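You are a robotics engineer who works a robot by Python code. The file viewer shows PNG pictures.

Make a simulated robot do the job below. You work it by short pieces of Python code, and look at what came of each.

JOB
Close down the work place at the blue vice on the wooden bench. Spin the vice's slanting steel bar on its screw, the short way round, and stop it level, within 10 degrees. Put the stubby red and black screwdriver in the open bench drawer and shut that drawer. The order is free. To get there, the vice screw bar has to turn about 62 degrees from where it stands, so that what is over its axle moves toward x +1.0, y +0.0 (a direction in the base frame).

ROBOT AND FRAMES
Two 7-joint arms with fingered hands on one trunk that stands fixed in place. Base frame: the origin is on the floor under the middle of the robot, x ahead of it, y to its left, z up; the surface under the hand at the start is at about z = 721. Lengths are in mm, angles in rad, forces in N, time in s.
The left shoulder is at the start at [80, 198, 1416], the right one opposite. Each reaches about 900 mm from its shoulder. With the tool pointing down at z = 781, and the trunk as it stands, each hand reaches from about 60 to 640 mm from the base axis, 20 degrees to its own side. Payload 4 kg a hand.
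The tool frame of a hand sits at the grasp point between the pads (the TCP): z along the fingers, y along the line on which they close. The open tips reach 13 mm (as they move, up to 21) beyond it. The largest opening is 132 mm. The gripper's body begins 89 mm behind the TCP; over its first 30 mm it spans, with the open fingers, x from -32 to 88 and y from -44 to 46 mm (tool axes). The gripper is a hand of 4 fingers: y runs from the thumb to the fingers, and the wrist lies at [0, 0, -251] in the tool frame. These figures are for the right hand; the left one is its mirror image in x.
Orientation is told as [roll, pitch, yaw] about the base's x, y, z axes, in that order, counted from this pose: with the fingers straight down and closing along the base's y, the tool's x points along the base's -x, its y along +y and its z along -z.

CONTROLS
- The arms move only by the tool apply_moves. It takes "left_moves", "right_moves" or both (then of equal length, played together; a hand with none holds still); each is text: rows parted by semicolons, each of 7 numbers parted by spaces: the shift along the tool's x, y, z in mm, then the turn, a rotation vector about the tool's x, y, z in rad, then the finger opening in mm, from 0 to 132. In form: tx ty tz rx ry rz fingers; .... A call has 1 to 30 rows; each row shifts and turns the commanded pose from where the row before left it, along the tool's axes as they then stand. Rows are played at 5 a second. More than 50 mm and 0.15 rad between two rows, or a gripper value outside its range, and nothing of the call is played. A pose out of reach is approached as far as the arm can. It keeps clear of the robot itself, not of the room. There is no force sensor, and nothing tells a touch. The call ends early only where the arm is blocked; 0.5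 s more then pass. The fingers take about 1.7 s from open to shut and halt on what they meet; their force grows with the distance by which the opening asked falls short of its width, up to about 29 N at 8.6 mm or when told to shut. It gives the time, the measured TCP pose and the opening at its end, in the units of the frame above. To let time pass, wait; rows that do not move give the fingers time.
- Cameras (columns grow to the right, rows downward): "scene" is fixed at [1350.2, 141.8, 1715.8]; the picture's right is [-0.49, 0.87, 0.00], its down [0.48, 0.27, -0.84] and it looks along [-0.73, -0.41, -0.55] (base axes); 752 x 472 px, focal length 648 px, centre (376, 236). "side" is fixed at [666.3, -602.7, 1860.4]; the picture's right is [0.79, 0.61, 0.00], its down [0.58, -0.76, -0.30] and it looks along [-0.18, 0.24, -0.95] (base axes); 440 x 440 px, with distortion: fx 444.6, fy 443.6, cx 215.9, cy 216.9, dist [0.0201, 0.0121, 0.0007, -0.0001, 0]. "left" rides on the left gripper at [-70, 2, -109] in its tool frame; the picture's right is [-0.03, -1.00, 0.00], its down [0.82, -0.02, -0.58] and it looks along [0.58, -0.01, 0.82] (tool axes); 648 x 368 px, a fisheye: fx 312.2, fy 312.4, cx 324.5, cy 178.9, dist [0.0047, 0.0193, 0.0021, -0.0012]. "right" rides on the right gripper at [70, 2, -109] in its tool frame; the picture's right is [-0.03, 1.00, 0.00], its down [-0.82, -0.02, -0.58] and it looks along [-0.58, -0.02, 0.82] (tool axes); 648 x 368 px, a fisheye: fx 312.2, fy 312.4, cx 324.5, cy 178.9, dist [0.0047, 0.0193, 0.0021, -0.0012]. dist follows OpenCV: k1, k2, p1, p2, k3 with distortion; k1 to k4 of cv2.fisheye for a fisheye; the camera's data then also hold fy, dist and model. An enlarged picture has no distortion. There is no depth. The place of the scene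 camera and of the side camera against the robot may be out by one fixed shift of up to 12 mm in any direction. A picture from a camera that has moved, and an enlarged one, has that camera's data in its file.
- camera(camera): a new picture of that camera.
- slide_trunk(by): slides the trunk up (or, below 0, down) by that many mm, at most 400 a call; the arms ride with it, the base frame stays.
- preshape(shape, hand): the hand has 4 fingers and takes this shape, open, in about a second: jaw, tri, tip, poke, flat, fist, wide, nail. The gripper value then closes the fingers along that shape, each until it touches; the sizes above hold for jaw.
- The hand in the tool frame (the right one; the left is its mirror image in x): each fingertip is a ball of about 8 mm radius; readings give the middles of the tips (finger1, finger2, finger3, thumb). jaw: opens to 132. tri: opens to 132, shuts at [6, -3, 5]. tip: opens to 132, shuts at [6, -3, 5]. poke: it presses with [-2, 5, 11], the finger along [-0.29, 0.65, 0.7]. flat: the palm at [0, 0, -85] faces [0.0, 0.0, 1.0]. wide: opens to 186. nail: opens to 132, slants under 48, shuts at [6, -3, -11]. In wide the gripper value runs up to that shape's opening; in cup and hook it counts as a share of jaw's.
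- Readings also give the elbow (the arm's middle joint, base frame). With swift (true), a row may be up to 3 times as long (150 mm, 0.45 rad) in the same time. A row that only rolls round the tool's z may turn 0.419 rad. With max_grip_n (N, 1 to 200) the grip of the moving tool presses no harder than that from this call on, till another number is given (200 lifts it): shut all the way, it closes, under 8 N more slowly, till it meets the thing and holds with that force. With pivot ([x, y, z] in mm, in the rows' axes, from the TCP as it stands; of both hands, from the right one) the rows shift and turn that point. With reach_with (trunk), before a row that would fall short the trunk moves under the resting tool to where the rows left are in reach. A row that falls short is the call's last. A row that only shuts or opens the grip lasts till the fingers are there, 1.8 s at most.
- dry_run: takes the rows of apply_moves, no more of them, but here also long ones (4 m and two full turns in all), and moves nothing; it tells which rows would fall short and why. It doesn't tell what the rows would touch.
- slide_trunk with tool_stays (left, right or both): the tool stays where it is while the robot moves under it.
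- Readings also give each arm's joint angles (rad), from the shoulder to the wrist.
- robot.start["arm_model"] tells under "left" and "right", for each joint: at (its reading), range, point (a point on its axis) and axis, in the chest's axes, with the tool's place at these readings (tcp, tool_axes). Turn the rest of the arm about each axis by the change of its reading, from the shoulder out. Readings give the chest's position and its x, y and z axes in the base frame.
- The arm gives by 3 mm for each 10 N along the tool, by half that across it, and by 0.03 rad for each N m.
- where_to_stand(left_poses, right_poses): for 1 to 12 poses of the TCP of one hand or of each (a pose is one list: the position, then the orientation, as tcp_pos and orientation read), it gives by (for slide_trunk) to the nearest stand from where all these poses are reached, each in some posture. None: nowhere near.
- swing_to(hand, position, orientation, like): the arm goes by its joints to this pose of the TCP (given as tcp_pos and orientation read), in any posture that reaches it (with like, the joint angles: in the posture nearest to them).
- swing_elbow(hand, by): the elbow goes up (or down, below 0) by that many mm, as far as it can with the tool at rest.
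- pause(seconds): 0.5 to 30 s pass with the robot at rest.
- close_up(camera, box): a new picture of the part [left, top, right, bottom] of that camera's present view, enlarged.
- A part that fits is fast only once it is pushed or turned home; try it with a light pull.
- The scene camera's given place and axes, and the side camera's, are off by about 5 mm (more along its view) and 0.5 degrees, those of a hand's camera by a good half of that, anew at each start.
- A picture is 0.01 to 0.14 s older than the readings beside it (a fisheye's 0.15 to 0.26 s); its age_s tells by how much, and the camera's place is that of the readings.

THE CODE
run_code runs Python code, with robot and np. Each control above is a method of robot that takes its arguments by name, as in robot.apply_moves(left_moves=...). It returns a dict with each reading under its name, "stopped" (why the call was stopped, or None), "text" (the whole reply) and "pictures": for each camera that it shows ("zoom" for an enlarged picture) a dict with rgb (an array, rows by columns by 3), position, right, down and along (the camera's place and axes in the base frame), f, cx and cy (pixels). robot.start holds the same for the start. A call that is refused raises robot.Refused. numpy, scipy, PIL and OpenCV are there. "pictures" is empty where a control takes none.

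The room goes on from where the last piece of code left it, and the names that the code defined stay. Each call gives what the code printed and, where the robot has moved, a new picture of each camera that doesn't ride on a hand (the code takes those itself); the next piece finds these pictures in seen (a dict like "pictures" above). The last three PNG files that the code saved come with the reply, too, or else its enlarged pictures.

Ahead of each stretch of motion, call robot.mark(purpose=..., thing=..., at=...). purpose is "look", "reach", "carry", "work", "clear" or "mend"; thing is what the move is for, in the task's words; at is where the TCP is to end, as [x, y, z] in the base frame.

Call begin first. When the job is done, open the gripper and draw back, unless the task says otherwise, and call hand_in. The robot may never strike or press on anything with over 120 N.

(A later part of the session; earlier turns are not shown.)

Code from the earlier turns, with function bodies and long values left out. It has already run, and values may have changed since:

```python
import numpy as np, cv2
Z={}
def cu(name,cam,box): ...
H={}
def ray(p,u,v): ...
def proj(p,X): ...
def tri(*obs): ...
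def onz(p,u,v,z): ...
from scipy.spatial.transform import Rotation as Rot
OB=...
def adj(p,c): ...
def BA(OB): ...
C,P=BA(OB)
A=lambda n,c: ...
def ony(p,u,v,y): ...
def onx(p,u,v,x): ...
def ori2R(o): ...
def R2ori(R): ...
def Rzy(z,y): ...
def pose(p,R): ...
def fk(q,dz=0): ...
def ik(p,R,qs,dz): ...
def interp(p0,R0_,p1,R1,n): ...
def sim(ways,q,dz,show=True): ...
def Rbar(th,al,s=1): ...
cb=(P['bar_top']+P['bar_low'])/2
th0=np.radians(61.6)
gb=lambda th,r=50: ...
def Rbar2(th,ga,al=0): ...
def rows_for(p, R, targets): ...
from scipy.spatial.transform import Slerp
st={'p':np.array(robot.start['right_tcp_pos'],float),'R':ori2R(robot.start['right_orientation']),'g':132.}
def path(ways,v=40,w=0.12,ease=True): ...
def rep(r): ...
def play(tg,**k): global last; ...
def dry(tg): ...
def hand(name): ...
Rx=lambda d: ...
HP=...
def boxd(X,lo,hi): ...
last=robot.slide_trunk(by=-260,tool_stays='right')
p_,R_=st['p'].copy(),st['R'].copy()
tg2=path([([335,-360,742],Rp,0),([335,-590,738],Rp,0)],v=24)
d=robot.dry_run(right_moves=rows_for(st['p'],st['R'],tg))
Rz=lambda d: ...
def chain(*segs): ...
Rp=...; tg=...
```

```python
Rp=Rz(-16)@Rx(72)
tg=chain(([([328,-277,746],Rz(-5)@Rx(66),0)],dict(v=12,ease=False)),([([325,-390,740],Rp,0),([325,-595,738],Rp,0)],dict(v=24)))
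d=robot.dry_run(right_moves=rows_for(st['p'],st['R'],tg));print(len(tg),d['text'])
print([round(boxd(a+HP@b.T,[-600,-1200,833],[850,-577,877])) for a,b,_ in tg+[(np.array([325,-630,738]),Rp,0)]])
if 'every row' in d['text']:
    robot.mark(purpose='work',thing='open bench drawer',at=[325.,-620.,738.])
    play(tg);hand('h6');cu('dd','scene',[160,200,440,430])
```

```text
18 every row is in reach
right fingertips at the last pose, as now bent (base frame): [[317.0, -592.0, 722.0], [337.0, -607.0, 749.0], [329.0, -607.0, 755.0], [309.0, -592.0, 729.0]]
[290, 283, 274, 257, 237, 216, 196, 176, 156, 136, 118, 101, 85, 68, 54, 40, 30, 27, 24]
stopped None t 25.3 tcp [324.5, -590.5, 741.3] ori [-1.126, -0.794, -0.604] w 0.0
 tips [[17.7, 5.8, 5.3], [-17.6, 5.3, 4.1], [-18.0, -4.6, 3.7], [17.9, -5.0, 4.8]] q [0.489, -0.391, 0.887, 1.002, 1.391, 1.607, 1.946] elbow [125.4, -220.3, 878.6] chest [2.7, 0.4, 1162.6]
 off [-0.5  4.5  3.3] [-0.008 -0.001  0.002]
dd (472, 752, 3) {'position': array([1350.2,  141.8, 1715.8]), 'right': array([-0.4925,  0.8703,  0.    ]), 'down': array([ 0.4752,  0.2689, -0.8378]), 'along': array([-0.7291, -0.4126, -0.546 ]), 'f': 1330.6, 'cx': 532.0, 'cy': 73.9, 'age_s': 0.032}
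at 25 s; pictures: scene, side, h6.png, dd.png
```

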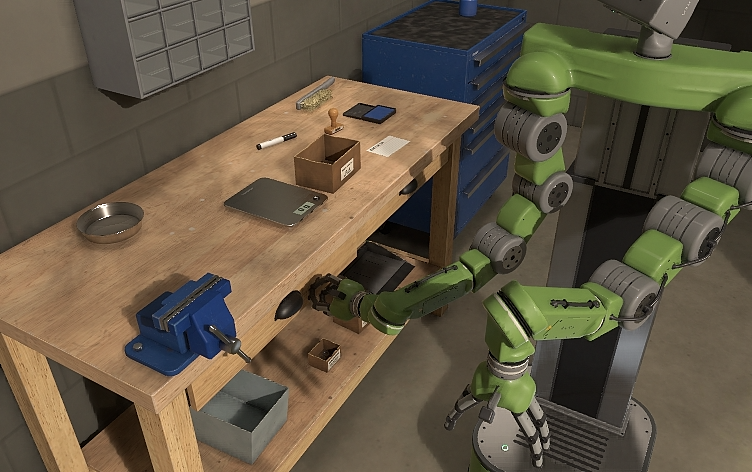

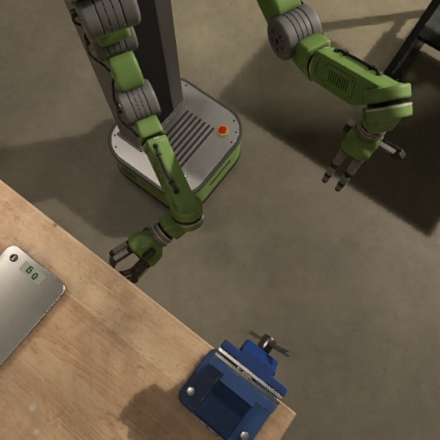

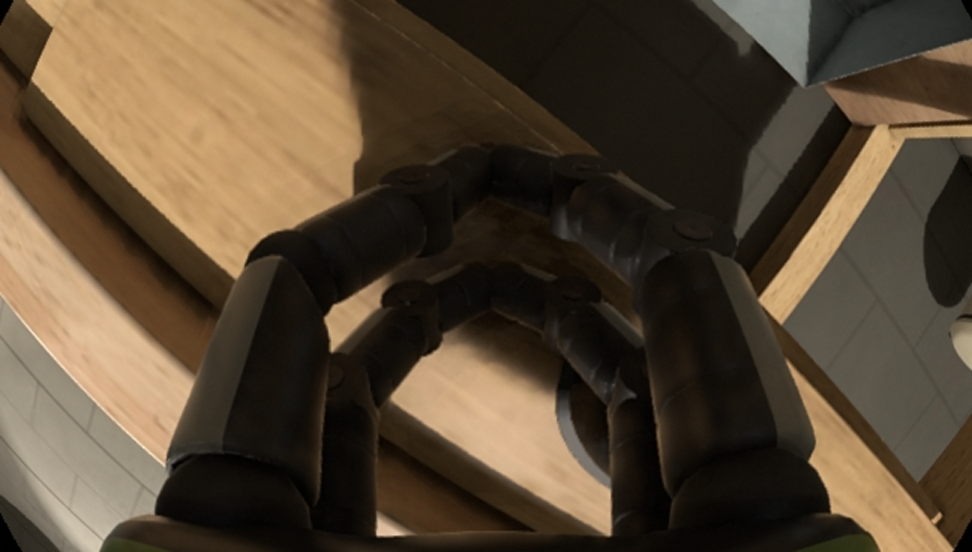

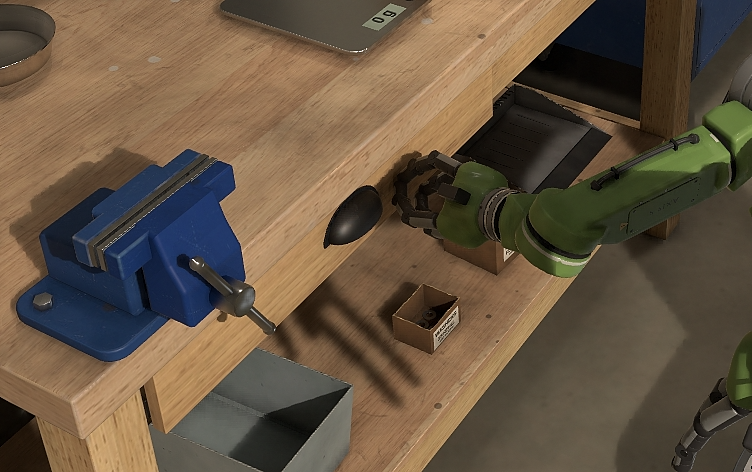

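```python
cu('step','scene',[325,205,405,275]);cu('step2','scene',[160,360,260,425]);
print('pull',onz(A('dd','scene'),324,248,746.4))
```

```text
step (472, 752, 3) {'position': array([1350.2,  141.8, 1715.8]), 'right': array([-0.4925,  0.8703,  0.    ]), 'down': array([ 0.4752,  0.2689, -0.8378]), 'along': array([-0.7291, -0.4126, -0.546 ]), 'f': 4372.1, 'cx': 450.2, 'cy': 209.0, 'age_s': 0.032}
step2 (472, 752, 3) {'position': array([1350.2,  141.8, 1715.8]), 'right': array([-0.4925,  0.8703,  0.    ]), 'down': array([ 0.4752,  0.2689, -0.8378]), 'along': array([-0.7291, -0.4126, -0.546 ]), 'f': 4708.4, 'cx': 1581.4, 'cy': -900.4, 'age_s': 0.032}
pull [ 472.3 -615.7  746.4]
at 25 s; pictures: step.png, step2.png
```

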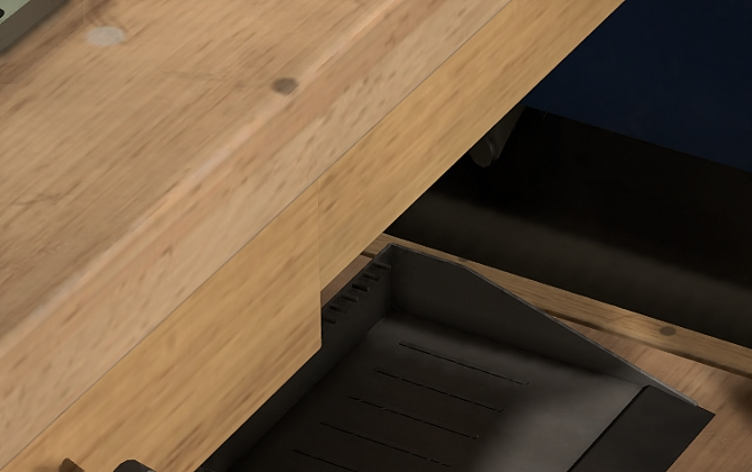

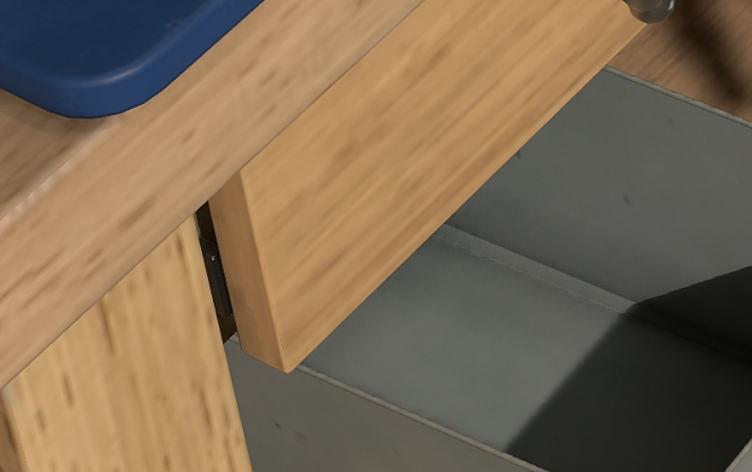

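```python
s=A('step','scene')
print('this',onz(s,321,347,700),onz(s,200,468,700),'other',onz(s,321,291,700),onz(s,622,1,700))
print('near corner',onz(A('step2','scene'),287,373,700),onz(A('step2','scene'),640,30,700),onz(A('step2','scene'),241,350,700))
```

```text
this [ 102.7 -620.2  700. ] [ 196.8 -618.6  700. ] other [  68.  -641.1  700. ] [-203.9 -643.5  700. ]
near corner [ 733.5 -617.   700. ] [ 578.7 -617.6  700. ] [ 733.6 -634.   700. ]
at 25 s; pictures: none, as the robot has not moved
```

```python
robot.mark(purpose='work',thing='open bench drawer',at=[325.,-617.,738.])
play(path([([325,-621,738],Rp,0)],v=7))
hand('h7');cu('step','scene',[325,205,405,275]);cu('step2','scene',[160,360,260,425]);
```

```text
stopped None t 26.5 tcp [323.5, -613.1, 740.9] ori [-1.126, -0.794, -0.602] w 0.0
 tips [[17.7, 5.8, 5.3], [-17.6, 5.3, 4.1], [-18.0, -4.6, 3.7], [17.9, -5.0, 4.8]] q [0.545, -0.342, 0.86, 0.977, 1.419, 1.534, 1.96] elbow [130.3, -227.6, 874.5] chest [2.3, 2.3, 1162.4]
 off [-1.5  7.9  2.9] [-0.008 -0.001  0.004]
step (472, 752, 3) {'position': array([1350.2,  141.8, 1715.8]), 'right': array([-0.4925,  0.8703,  0.    ]), 'down': array([ 0.4752,  0.2689, -0.8378]), 'along': array([-0.7291, -0.4126, -0.546 ]), 'f': 4372.1, 'cx': 450.2, 'cy': 209.0, 'age_s': 0.018}
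step2 (472, 752, 3) {'position': array([1350.2,  141.8, 1715.8]), 'right': array([-0.4925,  0.8703,  0.    ]), 'down': array([ 0.4752,  0.2689, -0.8378]), 'along': array([-0.7291, -0.4126, -0.546 ]), 'f': 4708.4, 'cx': 1581.4, 'cy': -900.4, 'age_s': 0.018}
at 27 s; pictures: scene, side, h7.png, step.png, step2.png
```

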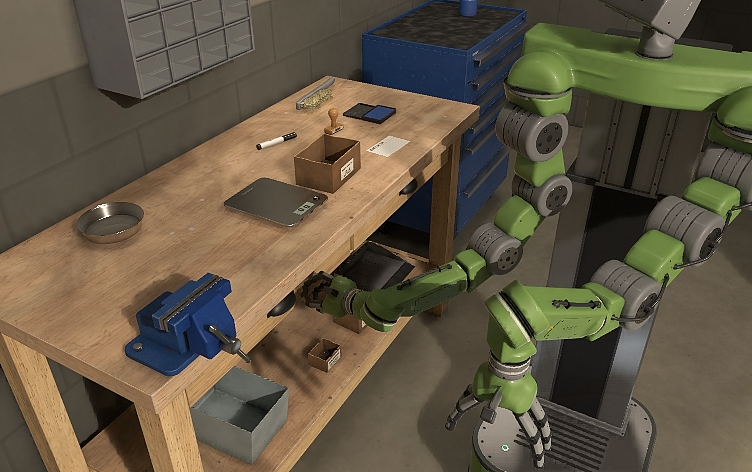

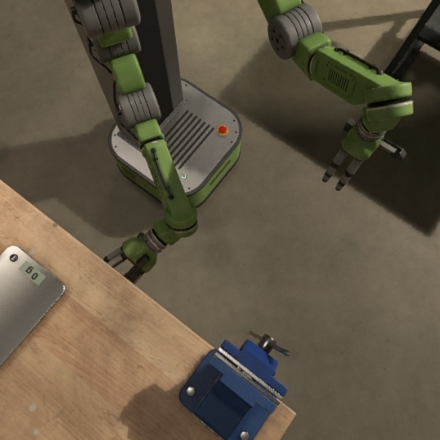

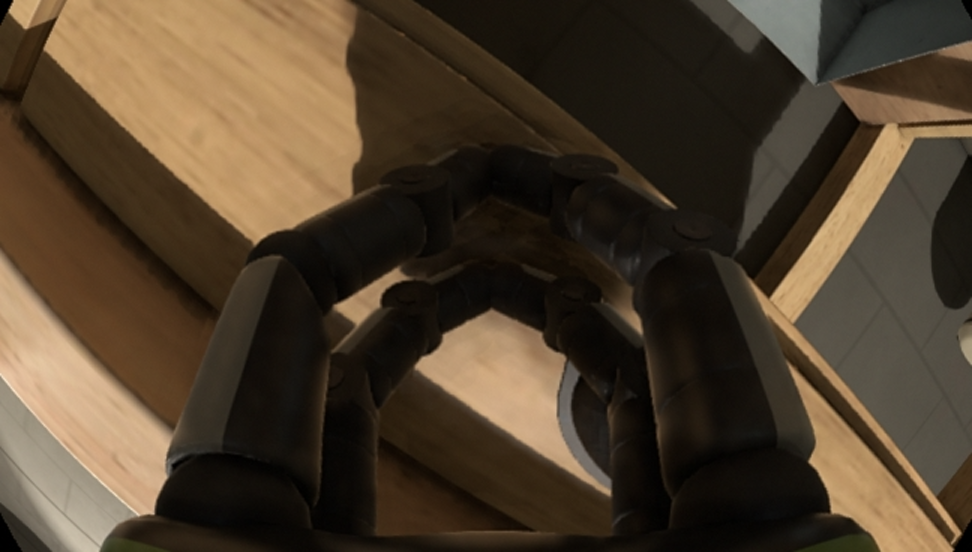

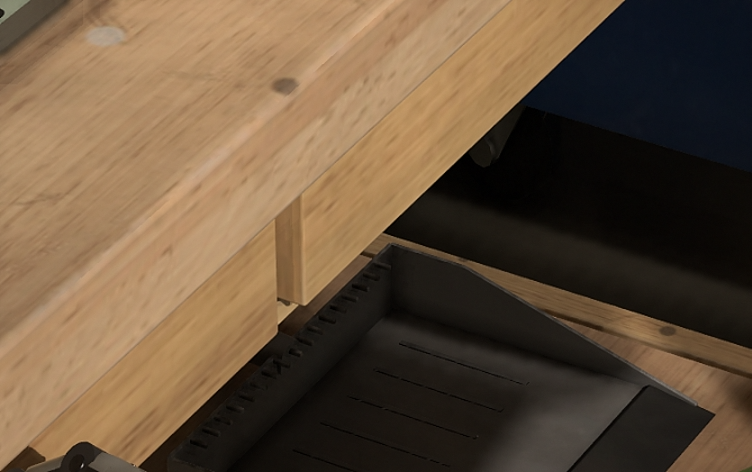

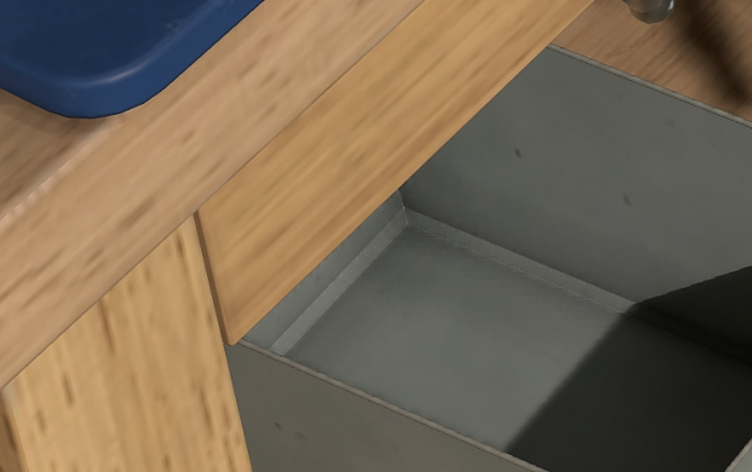

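```python
s=A('step','scene')
print('this',onz(s,277,334,700),onz(s,180,432,700),'other',onz(s,304,305,700))
ga=np.radians(15);RG=49.
Rb0=Rbar2(th0,ga)
tcp_bar=lambda th,c=None:(cb if c is None else c)-RG*np.array([np.cos(th),0,np.sin(th)])-4*Rbar2(th,ga)[:,2]
pre=tcp_bar(th0)-45*Rb0[:,2];print(pre)
mix=lambda a,b,f:Slerp([0,1],Rot.from_matrix(np.array([a,b])))(f).as_matrix()
tg=path([([338,-560,740],Rp,0),([420,-510,765],mix(Rp,Rb0,.3),8),([580,-462,835],mix(Rp,Rb0,.8),28),(pre,Rb0,36)])
d=robot.dry_run(right_moves=rows_for(st['p'],st['R'],tg));print(len(tg),d['text'])
print([round(boxd(a+HP@b.T,[-600,-1200,833],[850,-577,877])) for a,b,_ in tg])
print([round(boxd(a+HP@b.T,[378,-640,740],[475,-600,792])) for a,b,_ in tg])
print([round(boxd(a+HP@b.T,[675,-640,845],[770,-493,1000])) for a,b,_ in tg])
rest=[(tcp_bar(th0),Rb0,36)]+[(tcp_bar(t),Rbar2(t,ga),0) for t in np.linspace(th0,-.05,12)[1:]]+[(tcp_bar(0)-50*Rbar2(0,ga)[:,2],Rbar2(0,ga),40)]
d2=robot.dry_run(right_moves=rows_for(st['p'],st['R'],tg+rest));print(len(tg+rest),d2['text'])
if 'every row' in d['text'] and 'every row' in d2['text']:
    robot.mark(purpose='clear',thing='open bench drawer',at=tg[2][0].round(1).tolist())
    robot.mark(purpose='reach',thing='vice screw bar',at=pre.round(1).tolist())
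    play(tg);hand('h8');cu('r_bar','right',[204,10,444,250])
```

```text
this [ 103.7 -640.6  700. ] [ 180.6 -638.3  700. ] other [  80.3 -641.9  700. ]
[ 686.90822389 -457.72762862  885.40567339]
14 every row is in reach
right fingertips at the last pose, as now bent (base frame): [[684.0, -461.0, 870.0], [700.0, -460.0, 902.0], [691.0, -463.0, 907.0], [675.0, -463.0, 874.0]]
[27, 36, 50, 58, 62, 65, 73, 83, 92, 97, 99, 103, 103, 103]
[7, 21, 31, 51, 67, 82, 98, 115, 130, 149, 174, 199, 220, 231]
[285, 279, 266, 240, 210, 178, 148, 121, 91, 65, 39, 25, 18, 19]
27 every row is in reach
right fingertips at the last pose, as now bent (base frame): [[654.0, -456.0, 933.0], [690.0, -455.0, 934.0], [690.0, -458.0, 944.0], [654.0, -458.0, 942.0]]
stopped None t 30.0 tcp [686.3, -455.3, 889.5] ori [-1.318, -1.077, 0.006] w 33.9
 tips [[17.3, 26.7, 4.5], [-17.1, 25.3, 5.8], [-18.5, -25.8, 5.9], [18.3, -25.8, 5.9]] q [0.026, 0.485, 0.55, 0.538, 1.23, 1.567, 2.171] elbow [320.5, -207.0, 959.6] chest [3.1, -1.1, 1160.7]
 off [-0.6  2.4  4.1] [-0.004 -0.002 -0.002]
r_bar (648, 648, 3) {'position': array([ 630.9, -349.4,  843.6]), 'right': array([ 0.8623,  0.2568, -0.4366]), 'down': array([0.238 , 0.5556, 0.7966]), 'along': array([ 0.4471, -0.7908,  0.418 ]), 'f': 721.2, 'cx': 325.3, 'cy': 464.0, 'age_s': 0.188}
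at 30 s; pictures: scene, side, h8.png, r_bar.png
```

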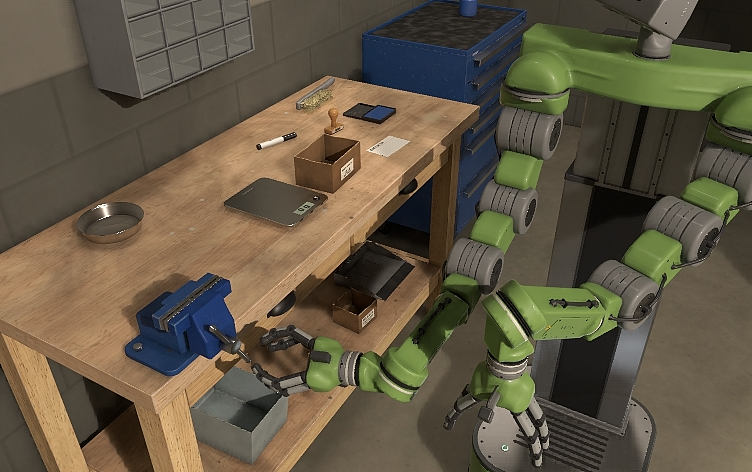

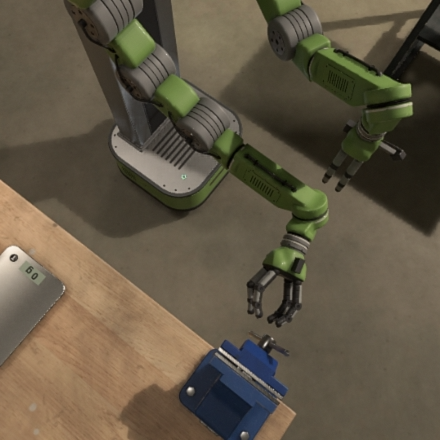

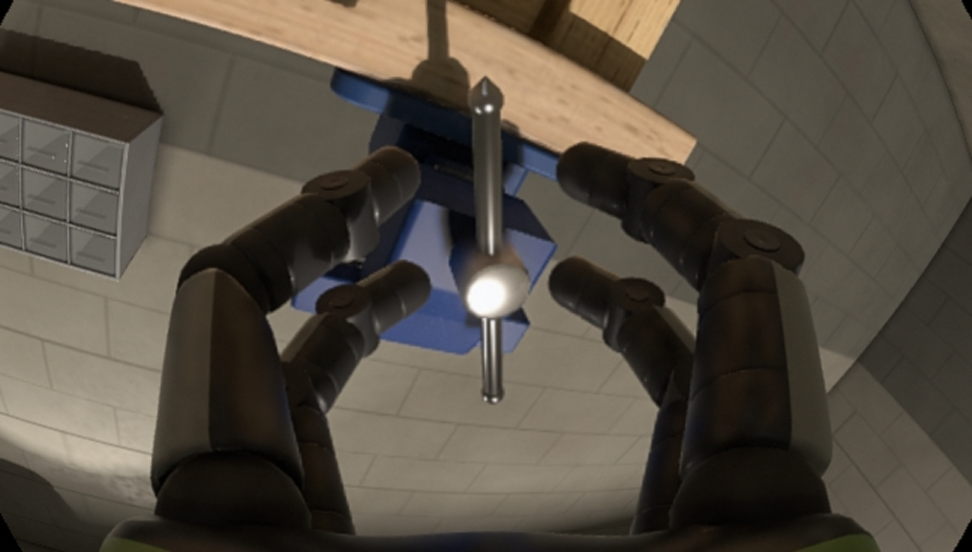

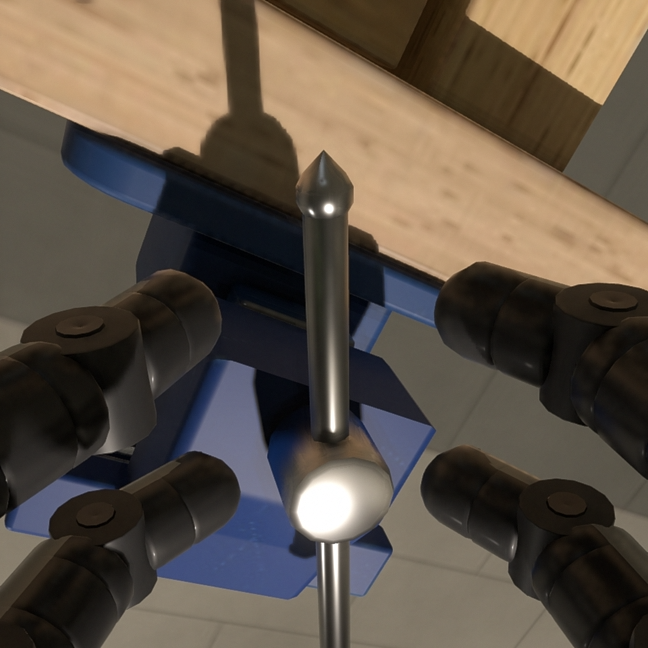

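```python
OB['bar_low'].append(('right',Z['r_bar'],325,192,2))
OB['bar_top'].append(('right',H['h8'],492.3/1.5,396/1.5,1))
OB['hub'].append(('right',Z['r_bar'],341,501,3))
print(proj(Z['r_bar'],[P['bar_low'],P['hub']]).round(0),proj(H['h8'],[P['bar_top']])*1.5)
C2,P2=BA(OB)
cb2=(P2['bar_top']+P2['bar_low'])/2;b=P2['bar_top']-P2['bar_low'];print(cb2,np.degrees(np.arctan2(b[2],b[0])),np.linalg.norm(b))
hp=H['h8'];Rn=ori2R(last['right_orientation']);pn=np.array(last['right_tcp_pos'])
print('bar in tool',[(Rn.T@(x-pn)).round(1) for x in(P2['bar_low'],cb2,P2['bar_top'])])
# distance from apparent sizes
for nm,(u,v) in dict(low=(325,192),hub=(341,501)).items():
    o,d=ray(Z['r_bar'],u,v);print(nm,(Rn.T@(o-pn)).round(1),(Rn.T@d).round(3))
o,d1=ray(Z['r_bar'],325,192);_,d2=ray(hp,492.3/1.5,396/1.5)
bd=b/np.linalg.norm(b);t=np.linalg.lstsq(np.stack([-d1,d2],1),150*bd,rcond=None)[0];print('from length 150',o+t[0]*d1,o+t[1]*d2)
```

```text
[[333. 165.]
 [349. 484.]] [[497.3990997  381.58926972]]
cost 10.434999852278517
scene [-8.8  4.8  5.3] [ 0.09 -0.11  0.14]
side [-7.   8.6  4.8] [0.21 0.15 0.04]
right [ 0.5 -1.1 -2.2] [ 0.14 -0.05  0.09]
left [0.5 0.4 1.6] [-0.1  -0.   -0.11]
bar_top [ 756.9 -502.1  992.3]
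bar_low [ 685.7 -502.6  858.9]
hub [ 720.9 -491.9  925.3]
sd_tip [ 341.  -615.7  886.5]
sd_band [ 351.3 -627.   888.4]
sd_collar [ 369.5 -647.2  891.2]
sd_butt [ 403.9 -685.9  897.4]
ring [ 507.1 -530.1  726.1]
dr_corner [ 734.9 -301.7  826. ]
[ 721.30430335 -502.38740292  925.61160579] 61.91096335267152 151.2837094985349
bar in tool [array([27.4,  1.5, 49.3]), array([-48.3,   1.2,  49.2]), array([-123.9,    0.9,   49.1])]
low [  66.4    0.9 -109.5] [-0.253 -0.005  0.968]
hub [  66.4    0.9 -109.5] [-0.619  0.008  0.785]
from length 150 [ 684.39108968 -499.31103135  861.24325351] [ 754.75577779 -498.90159951  993.71419161]
at 30 s; pictures: none, as the robot has not moved
```

```python
st.update(p=pn.copy(),R=Rn.copy())
cb=np.array([721.0,-501.8,926.0]);th0=np.radians(61.8);Rb0=Rbar2(th0,ga)
g0=tcp_bar(th0);print(g0,Rn.T@(g0-pn))
robot.mark(purpose='reach',thing='vice screw bar',at=g0.round(1).tolist())
tg=path([(g0,Rb0,30)],v=14)+[(g0,Rb0,0)]
play(tg,max_grip_n=20)
hand('h9');cu('v2','scene',[180,295,310,385]);cu('v2s','side',[235,305,315,385])
```

```text
[ 696.93262005 -497.93629669  883.3053514 ] [ 0.53641007  1.00975963 44.36183862]
stopped None t 32.6 tcp [697.8, -500.7, 883.3] ori [-1.305, -1.082, -0.002] w 2.9
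 tips [[18.0, 10.2, 5.7], [-17.9, 10.2, 5.9], [-17.9, -9.5, 5.1], [18.1, -9.7, 5.1]] q [0.106, 0.586, 0.436, 0.52, 1.269, 1.459, 2.238] elbow [337.5, -225.5, 962.2] chest [4.3, -1.8, 1158.4]
 off [ 0.9 -2.8 -0. ] [ 0.002 -0.003  0.002]
v2 (472, 752, 3) {'position': array([1350.2,  141.8, 1715.8]), 'right': array([-0.4925,  0.8703,  0.    ]), 'down': array([ 0.4752,  0.2689, -0.8378]), 'along': array([-0.7291, -0.4126, -0.546 ]), 'f': 3400.5, 'cx': 1063.0, 'cy': -309.4, 'age_s': 0.017}
v2s (440, 440, 3) {'position': array([ 666.3, -602.7, 1860.4]), 'right': array([0.7947, 0.607 , 0.    ]), 'down': array([ 0.5784, -0.7573, -0.3033]), 'along': array([-0.1841,  0.241 , -0.9529]), 'f': 2450.9, 'cx': -105.2, 'cy': -485.7, 'age_s': 0.041}
at 33 s; pictures: scene, side, h9.png, v2.png, v2s.png
```

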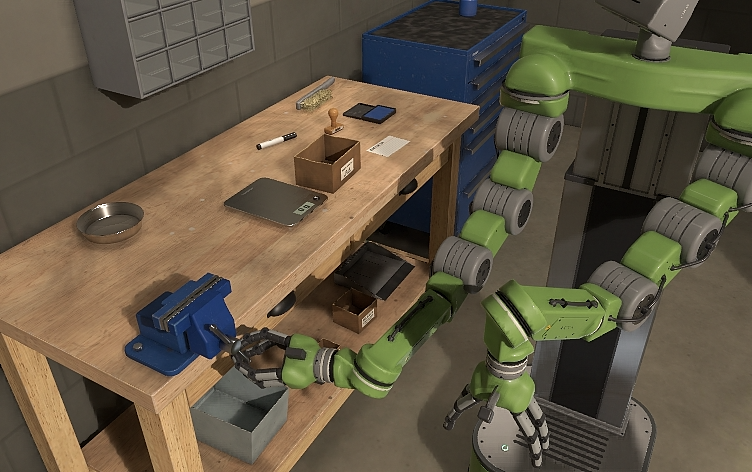

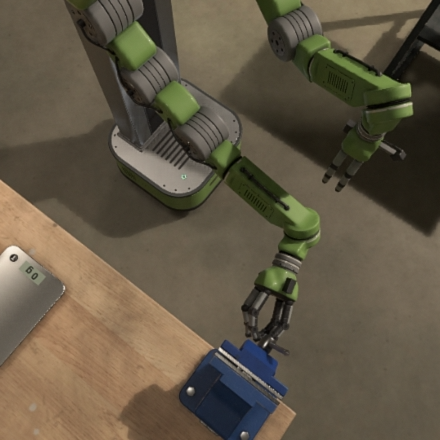

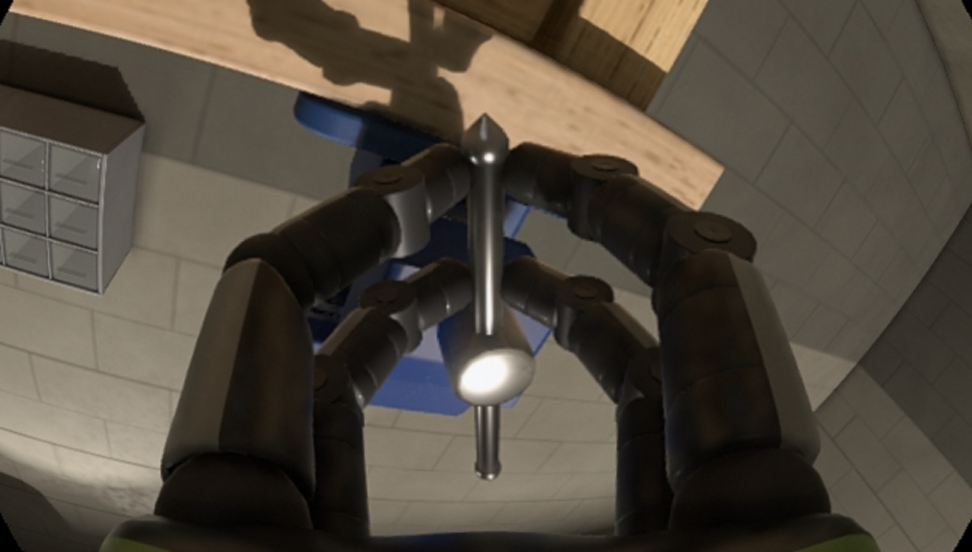

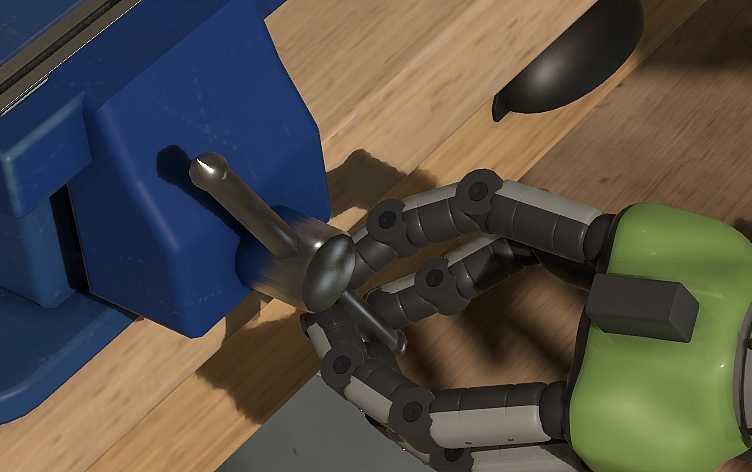

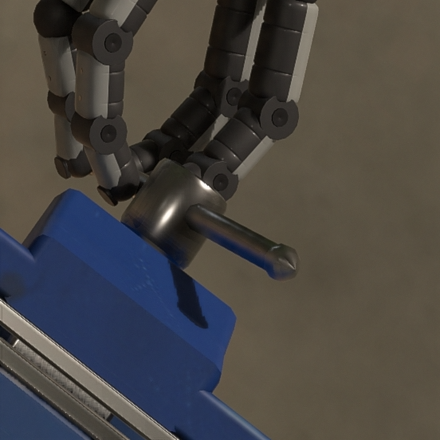

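```python
def bar_from(h,lo,hi,L=151.):
    o,d1=ray(h,*lo);_,d2=ray(h,*hi);return o,d1,d2
o,d1,d2=bar_from(H['h9'],(486/1.5,144/1.5),(488/1.5,467/1.5))
t=np.linalg.lstsq(np.stack([-d1,d2],1),151*bd,rcond=None)[0];e1,e2=o+t[0]*d1,o+t[1]*d2
pn=np.array(last['right_tcp_pos']);Rn=ori2R(last['right_orientation'])
print(e1,e2,(e1+e2)/2,Rn.T@(e1-pn),Rn.T@(e2-pn))
def turn(angle,n,dy=0.):
    p0,R0_=st['p'].copy(),st['R'].copy();out=[]
    u=np.arange(1,n+1)/n;u=0.5*u+0.5*(3*u**2-2*u**3)
    for f in u:
        Q=Rot.from_rotvec([0,angle*f,0]).as_matrix()
        out.append((cb+Q@(p0-cb)+np.array([0,dy*f,0]),Q@R0_,0))
    return out
tg=turn(th0,14,dy=1.0)
d=robot.dry_run(right_moves=rows_for(st['p'],st['R'],tg));print(d['text'])
if 'every row' in d['text']:
    robot.mark(purpose='work',thing='vice screw bar',at=tg[-1][0].round(1).tolist())
    play(tg);hand('h10');cu('v3','scene',[180,295,310,385]);cu('v3s','side',[225,300,315,390])
```

```text
[ 685.39001672 -505.68921564  859.68604113] [ 753.61448291 -506.0492884   994.35306935] [ 719.50224981 -505.86925202  927.01955524] [26.67131168 -1.18167347  4.87481204] [-124.26202604   -4.13401758    4.30283445]
every row is in reach
right fingertips at the last pose, as now bent (base frame): [[653.0, -501.0, 915.0], [689.0, -502.0, 915.0], [689.0, -507.0, 935.0], [653.0, -506.0, 934.0]]
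stopped None t 35.8 tcp [671.8, -501.2, 925.8] ori [-1.308, -0.003, -0.004] w 3.2
 tips [[17.8, 11.4, 4.9], [-18.4, 9.0, 5.2], [-17.9, -9.5, 5.1], [19.0, -8.0, 5.3]] q [0.101, 0.74, 0.576, 0.281, 1.281, 1.785, 0.97] elbow [362.1, -225.6, 1022.2] chest [5.3, -0.8, 1154.5]
 off [-0.2 -4.3 -1.2] [ 0.001 -0.003 -0.004]
v3 (472, 752, 3) {'position': array([1350.2,  141.8, 1715.8]), 'right': array([-0.4925,  0.8703,  0.    ]), 'down': array([ 0.4752,  0.2689, -0.8378]), 'along': array([-0.7291, -0.4126, -0.546 ]), 'f': 3400.5, 'cx': 1063.0, 'cy': -309.4, 'age_s': 0.025}
v3s (440, 440, 3) {'position': array([ 666.3, -602.7, 1860.4]), 'right': array([0.7947, 0.607 , 0.    ]), 'down': array([ 0.5784, -0.7573, -0.3033]), 'along': array([-0.1841,  0.241 , -0.9529]), 'f': 2177.7, 'cx': -44.4, 'cy': -406.6, 'age_s': 0.016}
at 36 s; pictures: scene, side, h10.png, v3.png, v3s.png
```

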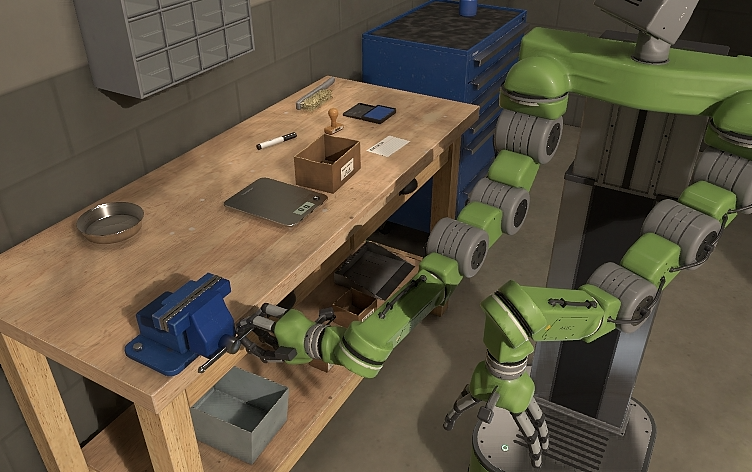

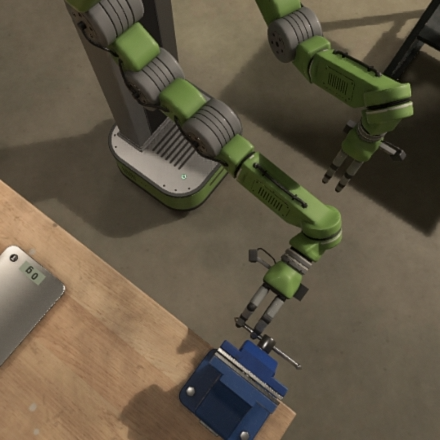

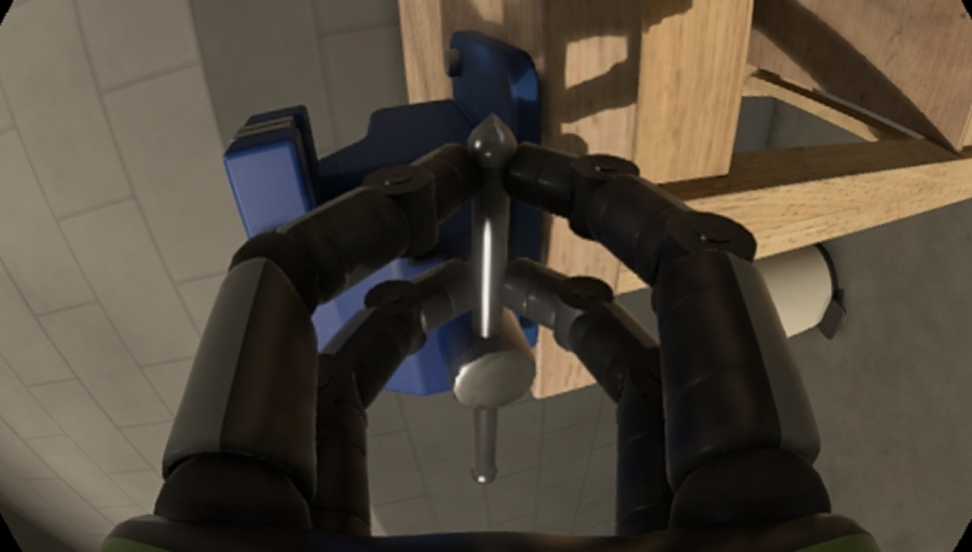

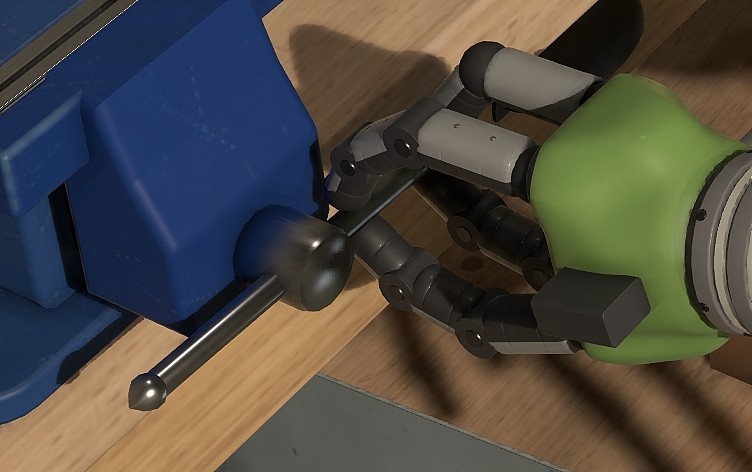

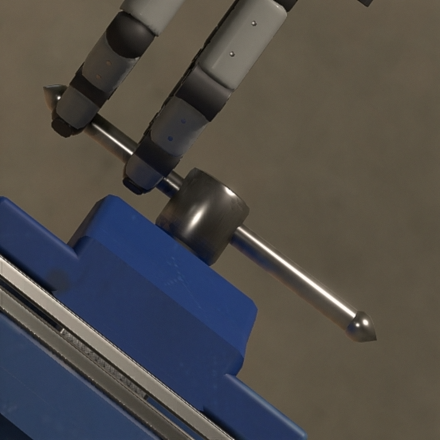

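```python
s3=adj(Z['v3'],C2['scene']);d3=adj(Z['v3s'],C2['side'])
e=tri((s3,148,391),(d3,360,326));print('far end',e,'centre',cb2, 'angle',np.degrees(np.arctan2(e[0][2]-cb2[2],e[0][0]-cb2[0])))
a1=ony(s3,148,391,-502.3);a2=ony(s3,412,177,-502.3);print(a1,a2,np.degrees(np.arctan2(a1[2]-a2[2],a1[0]-a2[0])))
h=H['h10'];a1=ony(h,484/1.5,471/1.5,-503);a2=ony(h,492/1.5,145/1.5,-503);print(a1,a2,np.degrees(np.arctan2(a1[2]-a2[2],a1[0]-a2[0])))
```

```text
far end (array([ 796.9, -502.8,  930.1]), [0.0, 0.0]) centre [ 721.30430335 -502.38740292  925.61160579] angle 3.3978718855592978
[ 797.3 -502.3  930.7] [ 664.7 -502.3  920.3] 4.484606009544668
[ 792.5 -503.   931. ] [ 644.  -503.   923.9] 2.7373096716915257
at 36 s; pictures: none, as the robot has not moved
```

```python
tg=turn(np.radians(3.5),2)
robot.mark(purpose='work',thing='vice screw bar',at=tg[-1][0].round(1).tolist())
play(tg)
p1,R1=st['p'].copy(),st['R'].copy()
out=p1-45*R1[:,2];end=out+np.array([-60,12,25.])
tg=[(p1,R1,40)]
st['g']=40
tg+=path([(out,R1,44),(end,R1,60)],v=24)
d=robot.dry_run(right_moves=rows_for(st['p'],st['R'],tg));print(d['text'])
if 'every row' in d['text']:
    robot.mark(purpose='clear',thing='vice screw bar',at=end.round(1).tolist())
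    play(tg);hand('h11');cu('v4','scene',[180,295,310,385]);cu('v4s','side',[225,300,315,390])
```

```text
stopped None t 36.6 tcp [671.1, -501.6, 927.2] ori [-1.301, 0.061, -0.002] w 2.8
 tips [[17.8, 11.4, 4.9], [-18.4, 9.0, 5.2], [-17.9, -9.5, 5.1], [19.0, -8.0, 5.3]] q [0.101, 0.777, 0.536, 0.288, 1.274, 1.81, 0.892] elbow [367.4, -228.5, 1026.6] chest [4.6, -1.6, 1152.6]
 off [-1.1 -4.7 -2.8] [ 0.008 -0.    -0.002]
every row is in reach
right fingertips at the last pose, as now bent (base frame): [[593.0, -446.0, 955.0], [630.0, -446.0, 955.0], [631.0, -451.0, 973.0], [594.0, -451.0, 973.0]]
stopped None t 39.5 tcp [612.6, -444.5, 965.7] ori [-1.302, 0.061, 0.004] w 60.0
 tips [[17.1, 38.2, 5.5], [-18.3, 36.9, 4.3], [-18.0, -37.9, 5.8], [18.7, -37.8, 4.4]] q [0.007, 0.342, 1.009, 0.48, 1.157, 2.018, 0.59] elbow [308.2, -199.0, 993.3] chest [3.4, -0.1, 1152.0]
 off [-0.3 -3.  -0.9] [ 0.007 -0.     0.004]
v4 (472, 752, 3) {'position': array([1350.2,  141.8, 1715.8]), 'right': array([-0.4925,  0.8703,  0.    ]), 'down': array([ 0.4752,  0.2689, -0.8378]), 'along': array([-0.7291, -0.4126, -0.546 ]), 'f': 3400.5, 'cx': 1063.0, 'cy': -309.4, 'age_s': 0.035}
v4s (440, 440, 3) {'position': array([ 666.3, -602.7, 1860.4]), 'right': array([0.7947, 0.607 , 0.    ]), 'down': array([ 0.5784, -0.7573, -0.3033]), 'along': array([-0.1841,  0.241 , -0.9529]), 'f': 2177.7, 'cx': -44.4, 'cy': -406.6, 'age_s': 0.026}
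at 39 s; pictures: scene, side, h11.png, v4.png, v4s.png
```

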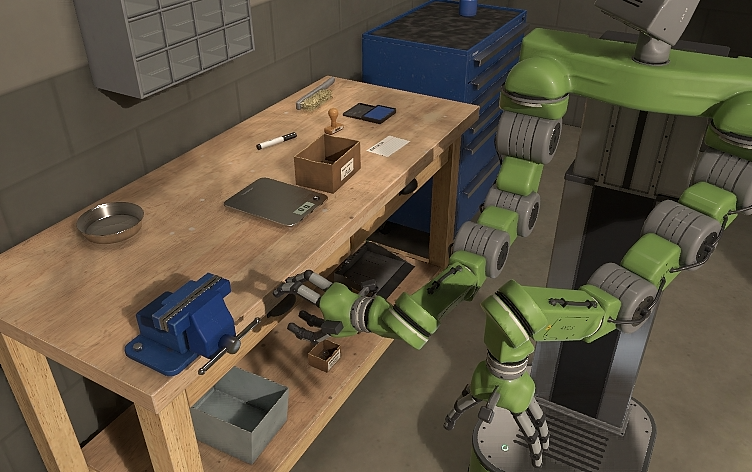

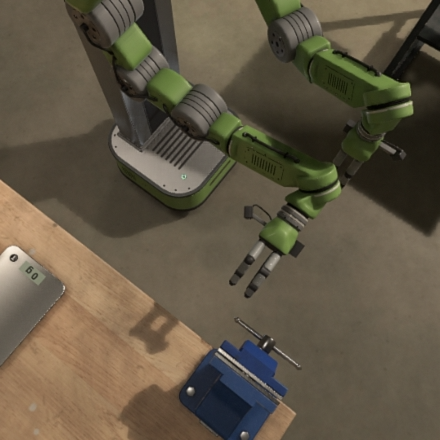

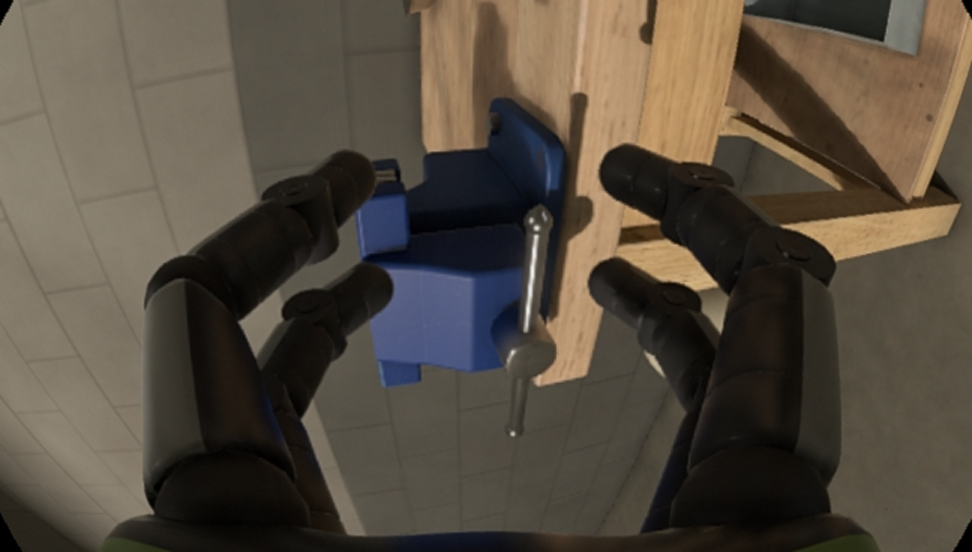

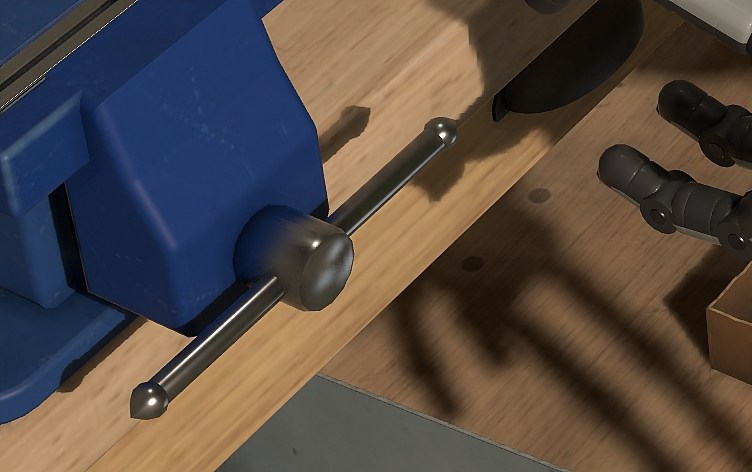

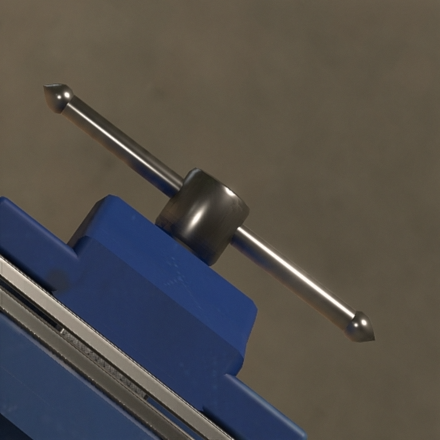

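```python
s4=adj(Z['v4'],C2['scene']);d4=adj(Z['v4s'],C2['side'])
a1=tri((s4,150,400),(d4,360,326));a2=tri((s4,440,132),(d4,59,97));v=a1[0]-a2[0]
print(a1,a2,'tilt',np.degrees(np.arctan2(v[2],v[0])))
cu('step','scene',[325,205,405,275]);cu('step2','scene',[160,360,260,425]);
```

```text
(array([ 797.4, -502.4,  926.6]), [0.2, 0.2]) (array([ 645.5, -503.9,  926.1]), [0.3, 0.3]) tilt 0.1885963547837167
step (472, 752, 3) {'position': array([1350.2,  141.8, 1715.8]), 'right': array([-0.4925,  0.8703,  0.    ]), 'down': array([ 0.4752,  0.2689, -0.8378]), 'along': array([-0.7291, -0.4126, -0.546 ]), 'f': 4372.1, 'cx': 450.2, 'cy': 209.0, 'age_s': 0.035}
step2 (472, 752, 3) {'position': array([1350.2,  141.8, 1715.8]), 'right': array([-0.4925,  0.8703,  0.    ]), 'down': array([ 0.4752,  0.2689, -0.8378]), 'along': array([-0.7291, -0.4126, -0.546 ]), 'f': 4708.4, 'cx': 1581.4, 'cy': -900.4, 'age_s': 0.035}
at 39 s; pictures: step.png, step2.png
```

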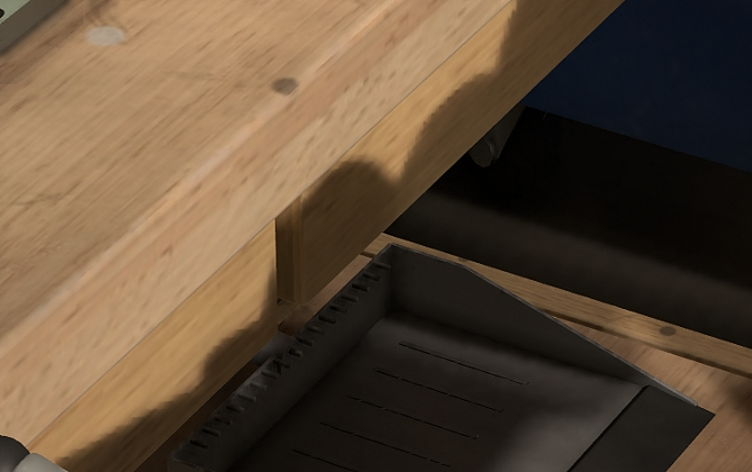

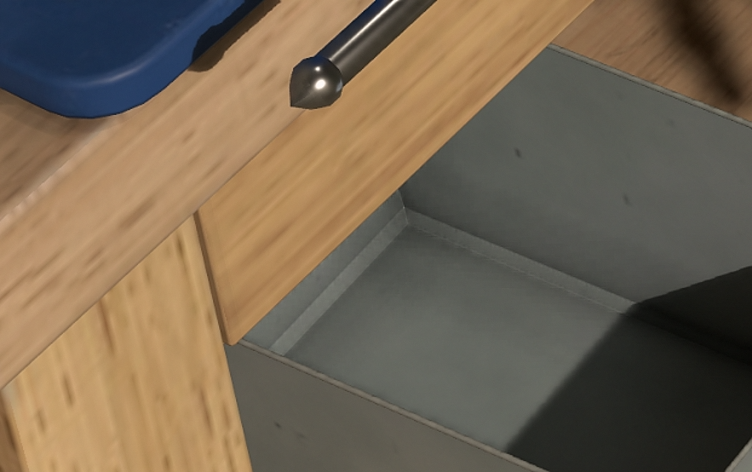

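Request:
hand_in()

```text
Handed in.
```

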